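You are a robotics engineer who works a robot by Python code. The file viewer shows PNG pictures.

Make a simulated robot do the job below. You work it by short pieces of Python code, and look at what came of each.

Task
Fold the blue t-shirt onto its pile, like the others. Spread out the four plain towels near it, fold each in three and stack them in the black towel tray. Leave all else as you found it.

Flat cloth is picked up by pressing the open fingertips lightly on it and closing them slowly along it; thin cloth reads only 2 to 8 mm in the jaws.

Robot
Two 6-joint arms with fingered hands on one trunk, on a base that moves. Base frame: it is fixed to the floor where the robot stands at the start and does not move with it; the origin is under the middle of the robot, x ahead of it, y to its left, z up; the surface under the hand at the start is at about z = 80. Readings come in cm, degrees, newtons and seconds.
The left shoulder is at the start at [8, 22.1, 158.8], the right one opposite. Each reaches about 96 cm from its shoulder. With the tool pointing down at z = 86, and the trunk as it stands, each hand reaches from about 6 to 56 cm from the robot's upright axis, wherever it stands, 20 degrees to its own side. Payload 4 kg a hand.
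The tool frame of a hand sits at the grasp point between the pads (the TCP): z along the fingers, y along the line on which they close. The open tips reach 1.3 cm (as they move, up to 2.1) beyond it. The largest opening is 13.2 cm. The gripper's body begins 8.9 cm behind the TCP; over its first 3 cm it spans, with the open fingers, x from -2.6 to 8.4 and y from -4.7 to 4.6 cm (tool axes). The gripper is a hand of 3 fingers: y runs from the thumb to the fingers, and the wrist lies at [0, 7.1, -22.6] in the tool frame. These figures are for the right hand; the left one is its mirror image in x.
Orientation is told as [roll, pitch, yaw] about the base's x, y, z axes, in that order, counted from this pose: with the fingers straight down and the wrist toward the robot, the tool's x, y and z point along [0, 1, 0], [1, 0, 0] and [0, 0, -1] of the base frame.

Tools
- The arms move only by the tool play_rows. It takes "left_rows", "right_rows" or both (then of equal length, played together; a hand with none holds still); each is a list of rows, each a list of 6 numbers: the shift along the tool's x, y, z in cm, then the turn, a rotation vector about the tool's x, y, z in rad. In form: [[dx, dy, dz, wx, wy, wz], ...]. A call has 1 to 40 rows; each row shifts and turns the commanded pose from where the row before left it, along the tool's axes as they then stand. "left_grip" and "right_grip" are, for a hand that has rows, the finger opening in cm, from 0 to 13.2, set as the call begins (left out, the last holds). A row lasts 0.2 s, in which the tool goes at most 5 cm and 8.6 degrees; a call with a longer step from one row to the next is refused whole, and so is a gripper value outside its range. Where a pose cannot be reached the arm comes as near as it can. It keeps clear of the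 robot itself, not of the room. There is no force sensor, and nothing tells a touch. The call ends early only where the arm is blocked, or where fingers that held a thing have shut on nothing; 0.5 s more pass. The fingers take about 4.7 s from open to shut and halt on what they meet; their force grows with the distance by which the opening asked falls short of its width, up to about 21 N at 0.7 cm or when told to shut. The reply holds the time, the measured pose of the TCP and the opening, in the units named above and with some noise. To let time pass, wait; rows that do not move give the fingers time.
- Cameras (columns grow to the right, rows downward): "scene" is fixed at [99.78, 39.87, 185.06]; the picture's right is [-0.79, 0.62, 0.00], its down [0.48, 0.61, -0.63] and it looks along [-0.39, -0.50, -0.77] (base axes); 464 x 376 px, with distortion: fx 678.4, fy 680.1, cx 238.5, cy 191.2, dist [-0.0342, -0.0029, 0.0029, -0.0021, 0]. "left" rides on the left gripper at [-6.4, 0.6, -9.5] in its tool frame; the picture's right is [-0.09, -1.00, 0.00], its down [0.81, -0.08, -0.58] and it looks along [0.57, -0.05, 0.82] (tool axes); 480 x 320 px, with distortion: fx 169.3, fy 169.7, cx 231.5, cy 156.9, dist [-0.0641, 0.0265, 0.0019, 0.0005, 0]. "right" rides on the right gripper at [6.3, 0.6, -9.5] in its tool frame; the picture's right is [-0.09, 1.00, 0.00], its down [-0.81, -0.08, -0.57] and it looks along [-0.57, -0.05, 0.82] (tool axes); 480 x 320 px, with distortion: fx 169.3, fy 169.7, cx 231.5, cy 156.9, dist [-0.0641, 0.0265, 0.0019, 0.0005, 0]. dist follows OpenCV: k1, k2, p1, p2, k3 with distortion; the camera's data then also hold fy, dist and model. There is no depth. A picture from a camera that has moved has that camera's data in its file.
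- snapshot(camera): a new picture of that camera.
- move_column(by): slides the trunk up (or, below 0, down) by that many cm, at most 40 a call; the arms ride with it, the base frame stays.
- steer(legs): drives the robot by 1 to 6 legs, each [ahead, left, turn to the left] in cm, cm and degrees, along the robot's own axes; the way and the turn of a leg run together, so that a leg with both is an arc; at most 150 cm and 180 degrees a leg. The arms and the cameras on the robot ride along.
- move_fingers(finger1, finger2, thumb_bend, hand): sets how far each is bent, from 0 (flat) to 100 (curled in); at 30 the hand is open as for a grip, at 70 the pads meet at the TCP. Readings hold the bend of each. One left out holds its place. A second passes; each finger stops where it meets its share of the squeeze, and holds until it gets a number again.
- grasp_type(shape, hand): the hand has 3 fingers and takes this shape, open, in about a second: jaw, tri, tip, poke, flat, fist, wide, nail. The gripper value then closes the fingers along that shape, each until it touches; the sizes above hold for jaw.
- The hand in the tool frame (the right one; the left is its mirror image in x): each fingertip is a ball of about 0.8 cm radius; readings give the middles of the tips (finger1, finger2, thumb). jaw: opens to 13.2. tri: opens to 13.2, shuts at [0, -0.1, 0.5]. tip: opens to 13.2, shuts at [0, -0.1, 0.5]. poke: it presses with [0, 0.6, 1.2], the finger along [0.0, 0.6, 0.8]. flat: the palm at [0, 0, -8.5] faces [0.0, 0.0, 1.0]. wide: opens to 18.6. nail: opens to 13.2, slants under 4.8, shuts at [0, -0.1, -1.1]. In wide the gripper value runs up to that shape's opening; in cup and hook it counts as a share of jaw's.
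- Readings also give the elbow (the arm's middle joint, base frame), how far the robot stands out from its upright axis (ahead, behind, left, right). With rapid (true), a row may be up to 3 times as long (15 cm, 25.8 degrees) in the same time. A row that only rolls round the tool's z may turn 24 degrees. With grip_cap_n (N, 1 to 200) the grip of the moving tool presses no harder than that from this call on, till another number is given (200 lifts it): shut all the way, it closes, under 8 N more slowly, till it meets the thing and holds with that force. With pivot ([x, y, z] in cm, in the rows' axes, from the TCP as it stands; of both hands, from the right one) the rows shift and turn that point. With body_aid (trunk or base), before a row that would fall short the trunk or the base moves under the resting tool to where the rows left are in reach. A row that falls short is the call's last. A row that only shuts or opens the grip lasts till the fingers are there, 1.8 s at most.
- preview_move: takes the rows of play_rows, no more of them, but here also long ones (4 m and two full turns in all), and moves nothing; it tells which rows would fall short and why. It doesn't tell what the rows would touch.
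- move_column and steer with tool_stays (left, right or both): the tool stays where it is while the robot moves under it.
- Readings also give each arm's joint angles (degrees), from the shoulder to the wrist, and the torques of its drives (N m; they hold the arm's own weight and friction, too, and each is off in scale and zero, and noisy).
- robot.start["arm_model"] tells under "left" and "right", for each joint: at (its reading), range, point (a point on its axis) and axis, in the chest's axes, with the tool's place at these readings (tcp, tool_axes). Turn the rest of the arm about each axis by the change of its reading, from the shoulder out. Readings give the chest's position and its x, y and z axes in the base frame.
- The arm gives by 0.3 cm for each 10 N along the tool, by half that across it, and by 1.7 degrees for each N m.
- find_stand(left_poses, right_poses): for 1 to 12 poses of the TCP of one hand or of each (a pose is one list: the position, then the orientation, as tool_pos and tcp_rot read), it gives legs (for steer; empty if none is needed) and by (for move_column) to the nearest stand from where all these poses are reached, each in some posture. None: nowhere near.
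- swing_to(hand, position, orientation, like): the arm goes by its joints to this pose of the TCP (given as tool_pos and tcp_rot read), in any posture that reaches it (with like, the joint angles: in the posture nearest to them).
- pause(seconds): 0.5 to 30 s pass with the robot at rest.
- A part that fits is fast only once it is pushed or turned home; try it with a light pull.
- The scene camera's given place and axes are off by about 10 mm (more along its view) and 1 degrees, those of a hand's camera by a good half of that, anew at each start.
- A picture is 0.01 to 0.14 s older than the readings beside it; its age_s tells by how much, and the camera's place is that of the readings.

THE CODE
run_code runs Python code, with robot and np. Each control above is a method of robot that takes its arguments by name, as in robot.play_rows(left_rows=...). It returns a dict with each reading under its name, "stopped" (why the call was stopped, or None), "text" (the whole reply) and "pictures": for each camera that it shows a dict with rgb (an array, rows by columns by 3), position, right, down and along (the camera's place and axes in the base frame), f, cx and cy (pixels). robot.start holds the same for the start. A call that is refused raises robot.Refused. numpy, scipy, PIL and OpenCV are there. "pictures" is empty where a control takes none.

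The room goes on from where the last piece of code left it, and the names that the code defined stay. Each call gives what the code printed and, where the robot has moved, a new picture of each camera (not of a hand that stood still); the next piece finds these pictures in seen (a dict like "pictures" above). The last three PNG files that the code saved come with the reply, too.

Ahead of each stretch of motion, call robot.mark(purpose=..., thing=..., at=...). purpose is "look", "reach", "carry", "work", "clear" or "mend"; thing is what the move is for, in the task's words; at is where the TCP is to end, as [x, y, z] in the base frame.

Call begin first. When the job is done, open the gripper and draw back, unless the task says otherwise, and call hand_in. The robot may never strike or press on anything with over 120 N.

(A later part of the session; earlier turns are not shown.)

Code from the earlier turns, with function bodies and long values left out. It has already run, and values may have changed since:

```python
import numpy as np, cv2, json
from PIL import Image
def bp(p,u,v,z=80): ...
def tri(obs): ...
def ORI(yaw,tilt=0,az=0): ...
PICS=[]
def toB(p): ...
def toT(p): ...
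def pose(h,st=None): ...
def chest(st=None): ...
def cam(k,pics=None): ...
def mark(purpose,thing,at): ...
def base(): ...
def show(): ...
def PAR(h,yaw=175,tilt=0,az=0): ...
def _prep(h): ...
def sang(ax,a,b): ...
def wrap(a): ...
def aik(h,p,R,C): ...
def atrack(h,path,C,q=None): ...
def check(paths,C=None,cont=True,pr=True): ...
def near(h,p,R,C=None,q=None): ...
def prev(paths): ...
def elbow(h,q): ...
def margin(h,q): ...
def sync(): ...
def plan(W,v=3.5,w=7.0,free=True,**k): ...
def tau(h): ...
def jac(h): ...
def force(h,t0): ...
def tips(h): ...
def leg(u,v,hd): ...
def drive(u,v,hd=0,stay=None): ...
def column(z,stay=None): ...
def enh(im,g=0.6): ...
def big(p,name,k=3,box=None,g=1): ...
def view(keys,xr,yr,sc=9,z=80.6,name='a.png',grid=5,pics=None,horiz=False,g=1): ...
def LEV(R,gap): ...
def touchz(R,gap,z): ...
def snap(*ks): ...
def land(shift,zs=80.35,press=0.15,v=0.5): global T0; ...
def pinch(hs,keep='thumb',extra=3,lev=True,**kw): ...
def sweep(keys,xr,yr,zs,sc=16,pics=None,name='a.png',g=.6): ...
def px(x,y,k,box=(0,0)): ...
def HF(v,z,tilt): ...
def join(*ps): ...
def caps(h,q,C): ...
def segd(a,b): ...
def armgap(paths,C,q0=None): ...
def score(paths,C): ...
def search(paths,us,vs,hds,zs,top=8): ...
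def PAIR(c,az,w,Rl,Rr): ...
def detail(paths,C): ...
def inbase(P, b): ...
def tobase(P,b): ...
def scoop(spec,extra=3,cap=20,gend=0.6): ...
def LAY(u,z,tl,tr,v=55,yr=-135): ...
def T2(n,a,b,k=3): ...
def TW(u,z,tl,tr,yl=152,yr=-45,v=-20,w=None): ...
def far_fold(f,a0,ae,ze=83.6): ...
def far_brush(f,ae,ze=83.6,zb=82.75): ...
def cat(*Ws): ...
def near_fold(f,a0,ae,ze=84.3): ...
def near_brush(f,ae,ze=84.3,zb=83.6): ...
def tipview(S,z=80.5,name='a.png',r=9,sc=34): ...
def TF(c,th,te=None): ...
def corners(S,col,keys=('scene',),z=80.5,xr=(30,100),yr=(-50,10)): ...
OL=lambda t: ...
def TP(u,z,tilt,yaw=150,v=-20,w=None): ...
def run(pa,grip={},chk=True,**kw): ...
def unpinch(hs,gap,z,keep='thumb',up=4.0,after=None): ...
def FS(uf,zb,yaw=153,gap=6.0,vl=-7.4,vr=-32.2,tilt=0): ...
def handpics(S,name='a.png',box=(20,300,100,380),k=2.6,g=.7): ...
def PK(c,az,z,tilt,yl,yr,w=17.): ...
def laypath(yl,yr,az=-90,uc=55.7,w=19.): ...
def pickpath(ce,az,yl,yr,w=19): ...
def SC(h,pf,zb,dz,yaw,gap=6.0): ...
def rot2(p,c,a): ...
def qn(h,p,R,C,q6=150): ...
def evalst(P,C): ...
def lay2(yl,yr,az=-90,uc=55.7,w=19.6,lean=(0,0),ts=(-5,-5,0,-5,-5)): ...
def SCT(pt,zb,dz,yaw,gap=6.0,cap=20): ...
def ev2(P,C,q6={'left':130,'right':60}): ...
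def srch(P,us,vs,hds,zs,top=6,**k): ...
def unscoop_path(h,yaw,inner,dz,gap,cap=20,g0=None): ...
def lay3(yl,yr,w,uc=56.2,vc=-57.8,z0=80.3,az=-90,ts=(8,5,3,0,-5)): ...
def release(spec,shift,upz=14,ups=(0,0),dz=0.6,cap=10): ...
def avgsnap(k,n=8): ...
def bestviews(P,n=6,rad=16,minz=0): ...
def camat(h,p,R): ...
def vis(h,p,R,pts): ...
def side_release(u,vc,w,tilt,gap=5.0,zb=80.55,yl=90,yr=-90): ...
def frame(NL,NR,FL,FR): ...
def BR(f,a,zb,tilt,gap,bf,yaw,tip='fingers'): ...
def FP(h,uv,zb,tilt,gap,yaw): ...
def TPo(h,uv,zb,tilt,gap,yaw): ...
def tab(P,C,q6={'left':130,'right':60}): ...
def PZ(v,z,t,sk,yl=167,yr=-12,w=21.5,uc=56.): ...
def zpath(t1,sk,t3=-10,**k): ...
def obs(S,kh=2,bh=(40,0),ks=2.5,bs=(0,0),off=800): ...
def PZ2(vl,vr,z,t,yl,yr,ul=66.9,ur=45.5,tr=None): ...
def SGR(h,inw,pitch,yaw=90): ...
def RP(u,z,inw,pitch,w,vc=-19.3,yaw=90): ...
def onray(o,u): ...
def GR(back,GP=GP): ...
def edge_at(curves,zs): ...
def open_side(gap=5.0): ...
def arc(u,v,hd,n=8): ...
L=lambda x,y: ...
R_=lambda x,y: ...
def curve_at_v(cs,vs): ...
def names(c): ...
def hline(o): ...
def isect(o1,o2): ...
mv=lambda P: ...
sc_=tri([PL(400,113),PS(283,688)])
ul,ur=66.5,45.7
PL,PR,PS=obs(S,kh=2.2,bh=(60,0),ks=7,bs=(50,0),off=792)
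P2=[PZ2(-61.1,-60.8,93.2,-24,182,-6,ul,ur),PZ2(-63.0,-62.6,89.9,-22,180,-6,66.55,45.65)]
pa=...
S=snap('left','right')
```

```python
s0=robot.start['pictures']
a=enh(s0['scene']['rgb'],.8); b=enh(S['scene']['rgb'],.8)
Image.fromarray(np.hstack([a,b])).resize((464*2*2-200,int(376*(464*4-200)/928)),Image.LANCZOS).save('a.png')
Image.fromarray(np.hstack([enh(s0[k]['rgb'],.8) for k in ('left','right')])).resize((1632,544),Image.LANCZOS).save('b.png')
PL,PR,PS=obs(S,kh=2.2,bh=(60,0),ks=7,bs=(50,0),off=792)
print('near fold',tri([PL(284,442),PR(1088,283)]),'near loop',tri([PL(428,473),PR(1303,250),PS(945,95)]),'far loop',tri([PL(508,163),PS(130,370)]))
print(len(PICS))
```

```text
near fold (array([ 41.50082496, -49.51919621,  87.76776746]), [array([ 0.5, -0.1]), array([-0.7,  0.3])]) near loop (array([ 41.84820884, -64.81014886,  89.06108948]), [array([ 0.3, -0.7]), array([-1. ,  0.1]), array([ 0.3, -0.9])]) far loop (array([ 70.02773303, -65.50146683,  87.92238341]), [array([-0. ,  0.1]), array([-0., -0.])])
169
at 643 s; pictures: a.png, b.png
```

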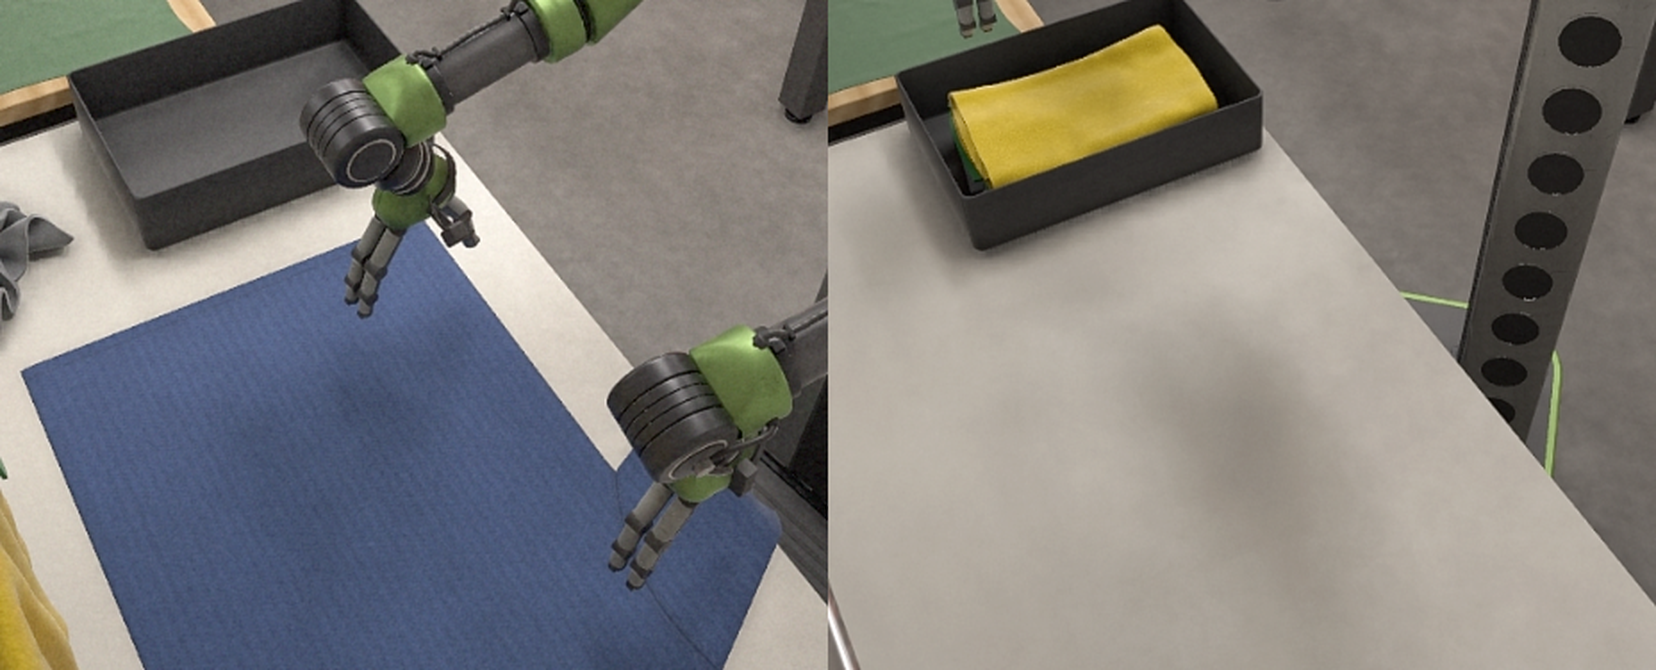

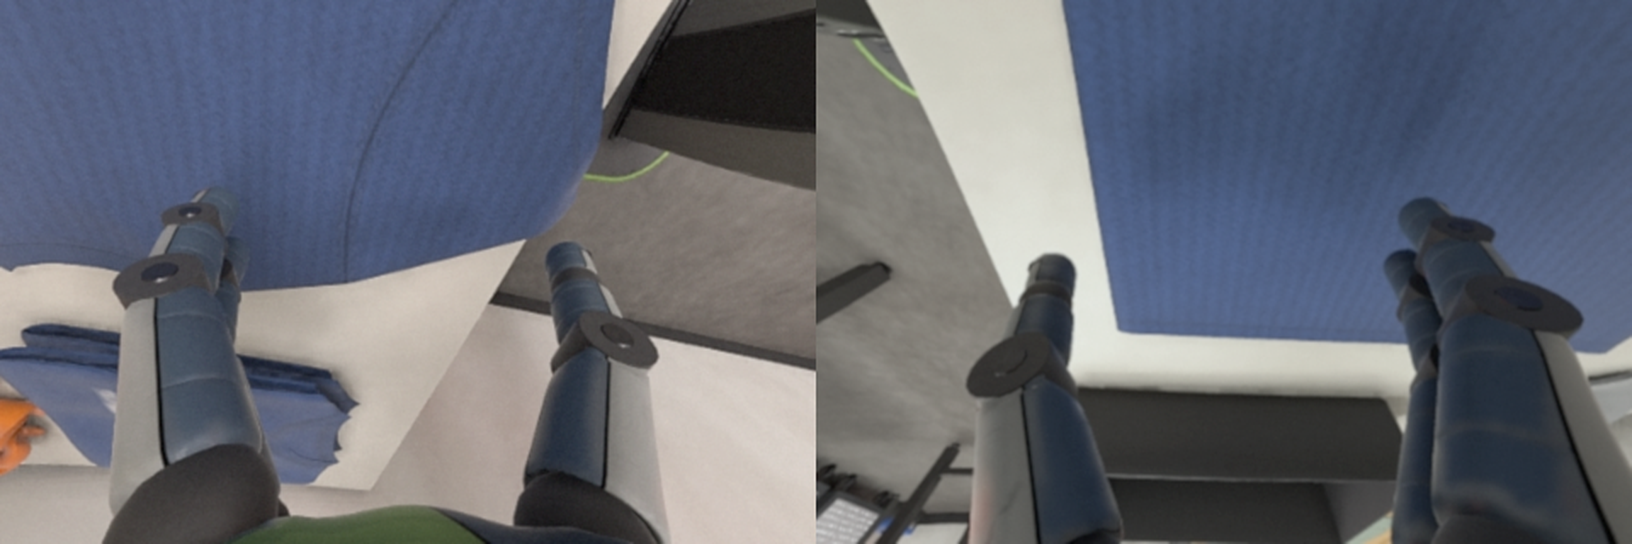

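```python
best=None
for (ul_,vl_),(ur_,vr_) in [((58,-42),(38,-54)),((57,-40),(36,-55)),((60,-44),(39,-55))]:
    for t in (8,14,20):
        P={'left':(np.array([ul_,vl_,112.]),ORI(88,t,-42)),'right':(np.array([ur_,vr_,112.]),ORI(-105,t+8,-30))}
        pa_=plan(join(P),v=1.8,w=3,free=False); m=check(pa_,pr=False); g=armgap(pa_,chest()) if m>0 else -9
        print(ul_,vl_,ur_,vr_,t,round(m,1),round(g,1),len(pa_['left']))
        if best is None or min(m,g)>best[0]+0.3: best=(min(m,g),pa_)
pa=best[1]; check(pa)
if best[0]>3:
    mark('clear','black towel tray',(pa['left'][-1][0]+pa['right'][-1][0])/2)
    r=run(pa,{'left':10.0,'right':10.0}); show()
    S=snap('left','right'); S['scene']=avgsnap('scene',4); big(S['scene'],'a.png',4,box=(0,0,290,200),g=.8)
```

```text
58 -42 38 -54 8 1.1 8.7 16
58 -42 38 -54 14 -2.0 -9 16
58 -42 38 -54 20 -5.7 -9 16
57 -40 36 -55 8 -2.6 -9 17
57 -40 36 -55 14 -6.7 -9 17
57 -40 36 -55 20 -11.5 -9 17
60 -44 39 -55 8 5.9 8.7 14
60 -44 39 -55 14 1.6 8.7 14
60 -44 39 -55 20 -1.2 -9 14
left n 13 margin 6 (row 13 j2) maxstep 5 q0 [-5.0, 12.0, 90.0, 23.0, -79.0, 135.0] qend [13.0, -16.0, 134.0, 37.0, -89.0, 123.0] elbow zmin 121 wrist umax 67 zmin 126
right n 13 margin 8 (row 0 j5) maxstep 4 q0 [-21.0, 3.0, 99.0, 49.0, -107.0, 90.0] qend [-35.0, -16.0, 134.0, 34.0, -96.0, 103.0] elbow zmin 121 wrist umax 44 zmin 124
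t 645.8 stopped None base(T) [ 14.9 -34.  -41.8] chest z 158.46
  left [ 60.08 -43.84 112.  ] z [ 0.1  -0.1  -0.99] y [ 0.04  1.   -0.09] gap 10.08 q [14.0, -16.0, 134.0, 37.0, -89.0, 123.0]
  right [ 39.08 -54.92 111.99] z [ 0.24 -0.13 -0.96] y [-0.26 -0.96  0.07] gap 10.06 q [-35.0, -16.0, 134.0, 34.0, -96.0, 104.0]
at 646 s; pictures: scene, right, left, a.png
```

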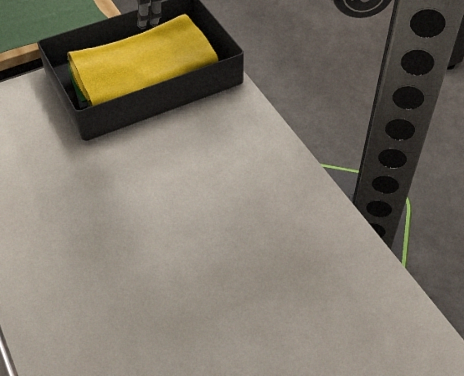

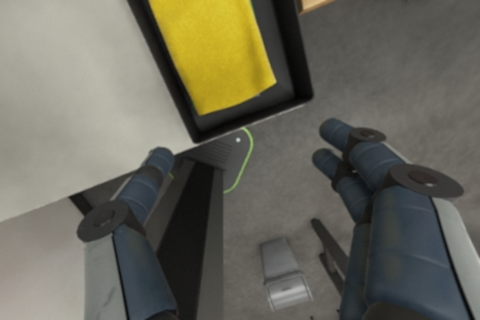

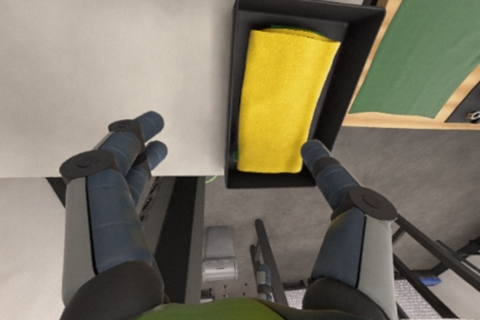

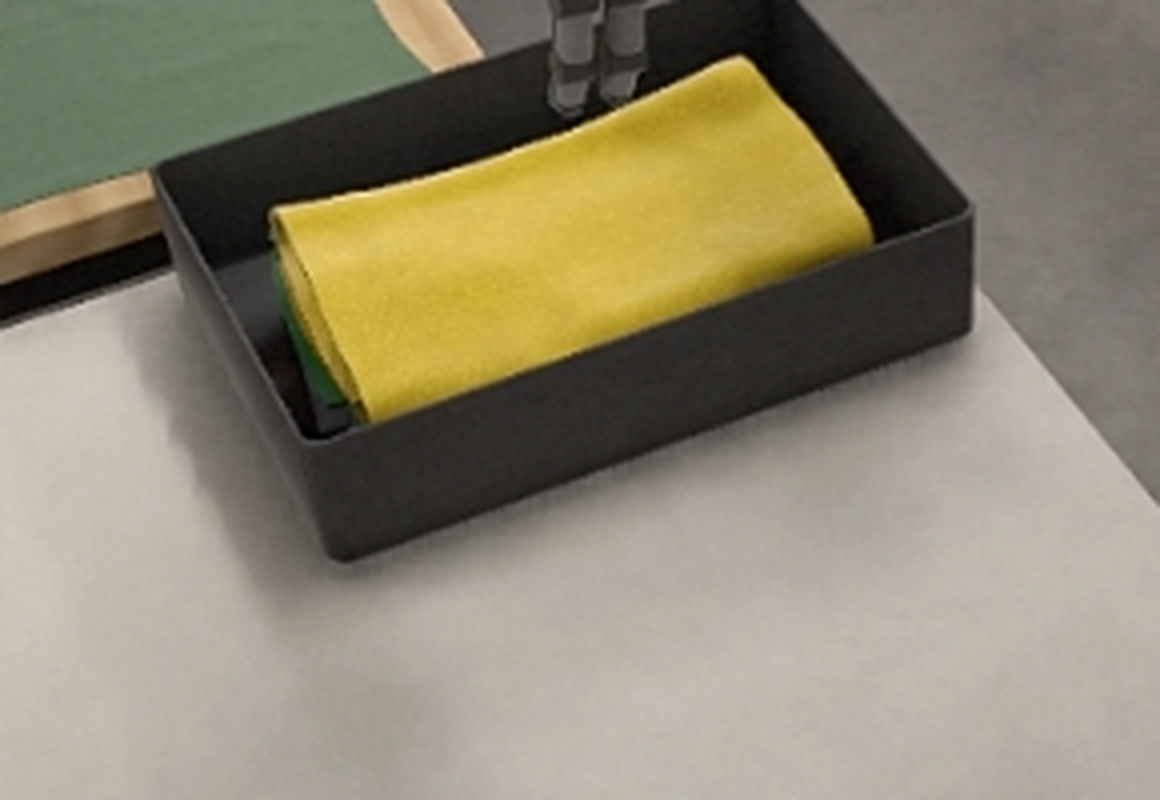

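Request:
hand_in()

```text
Handed in.
```

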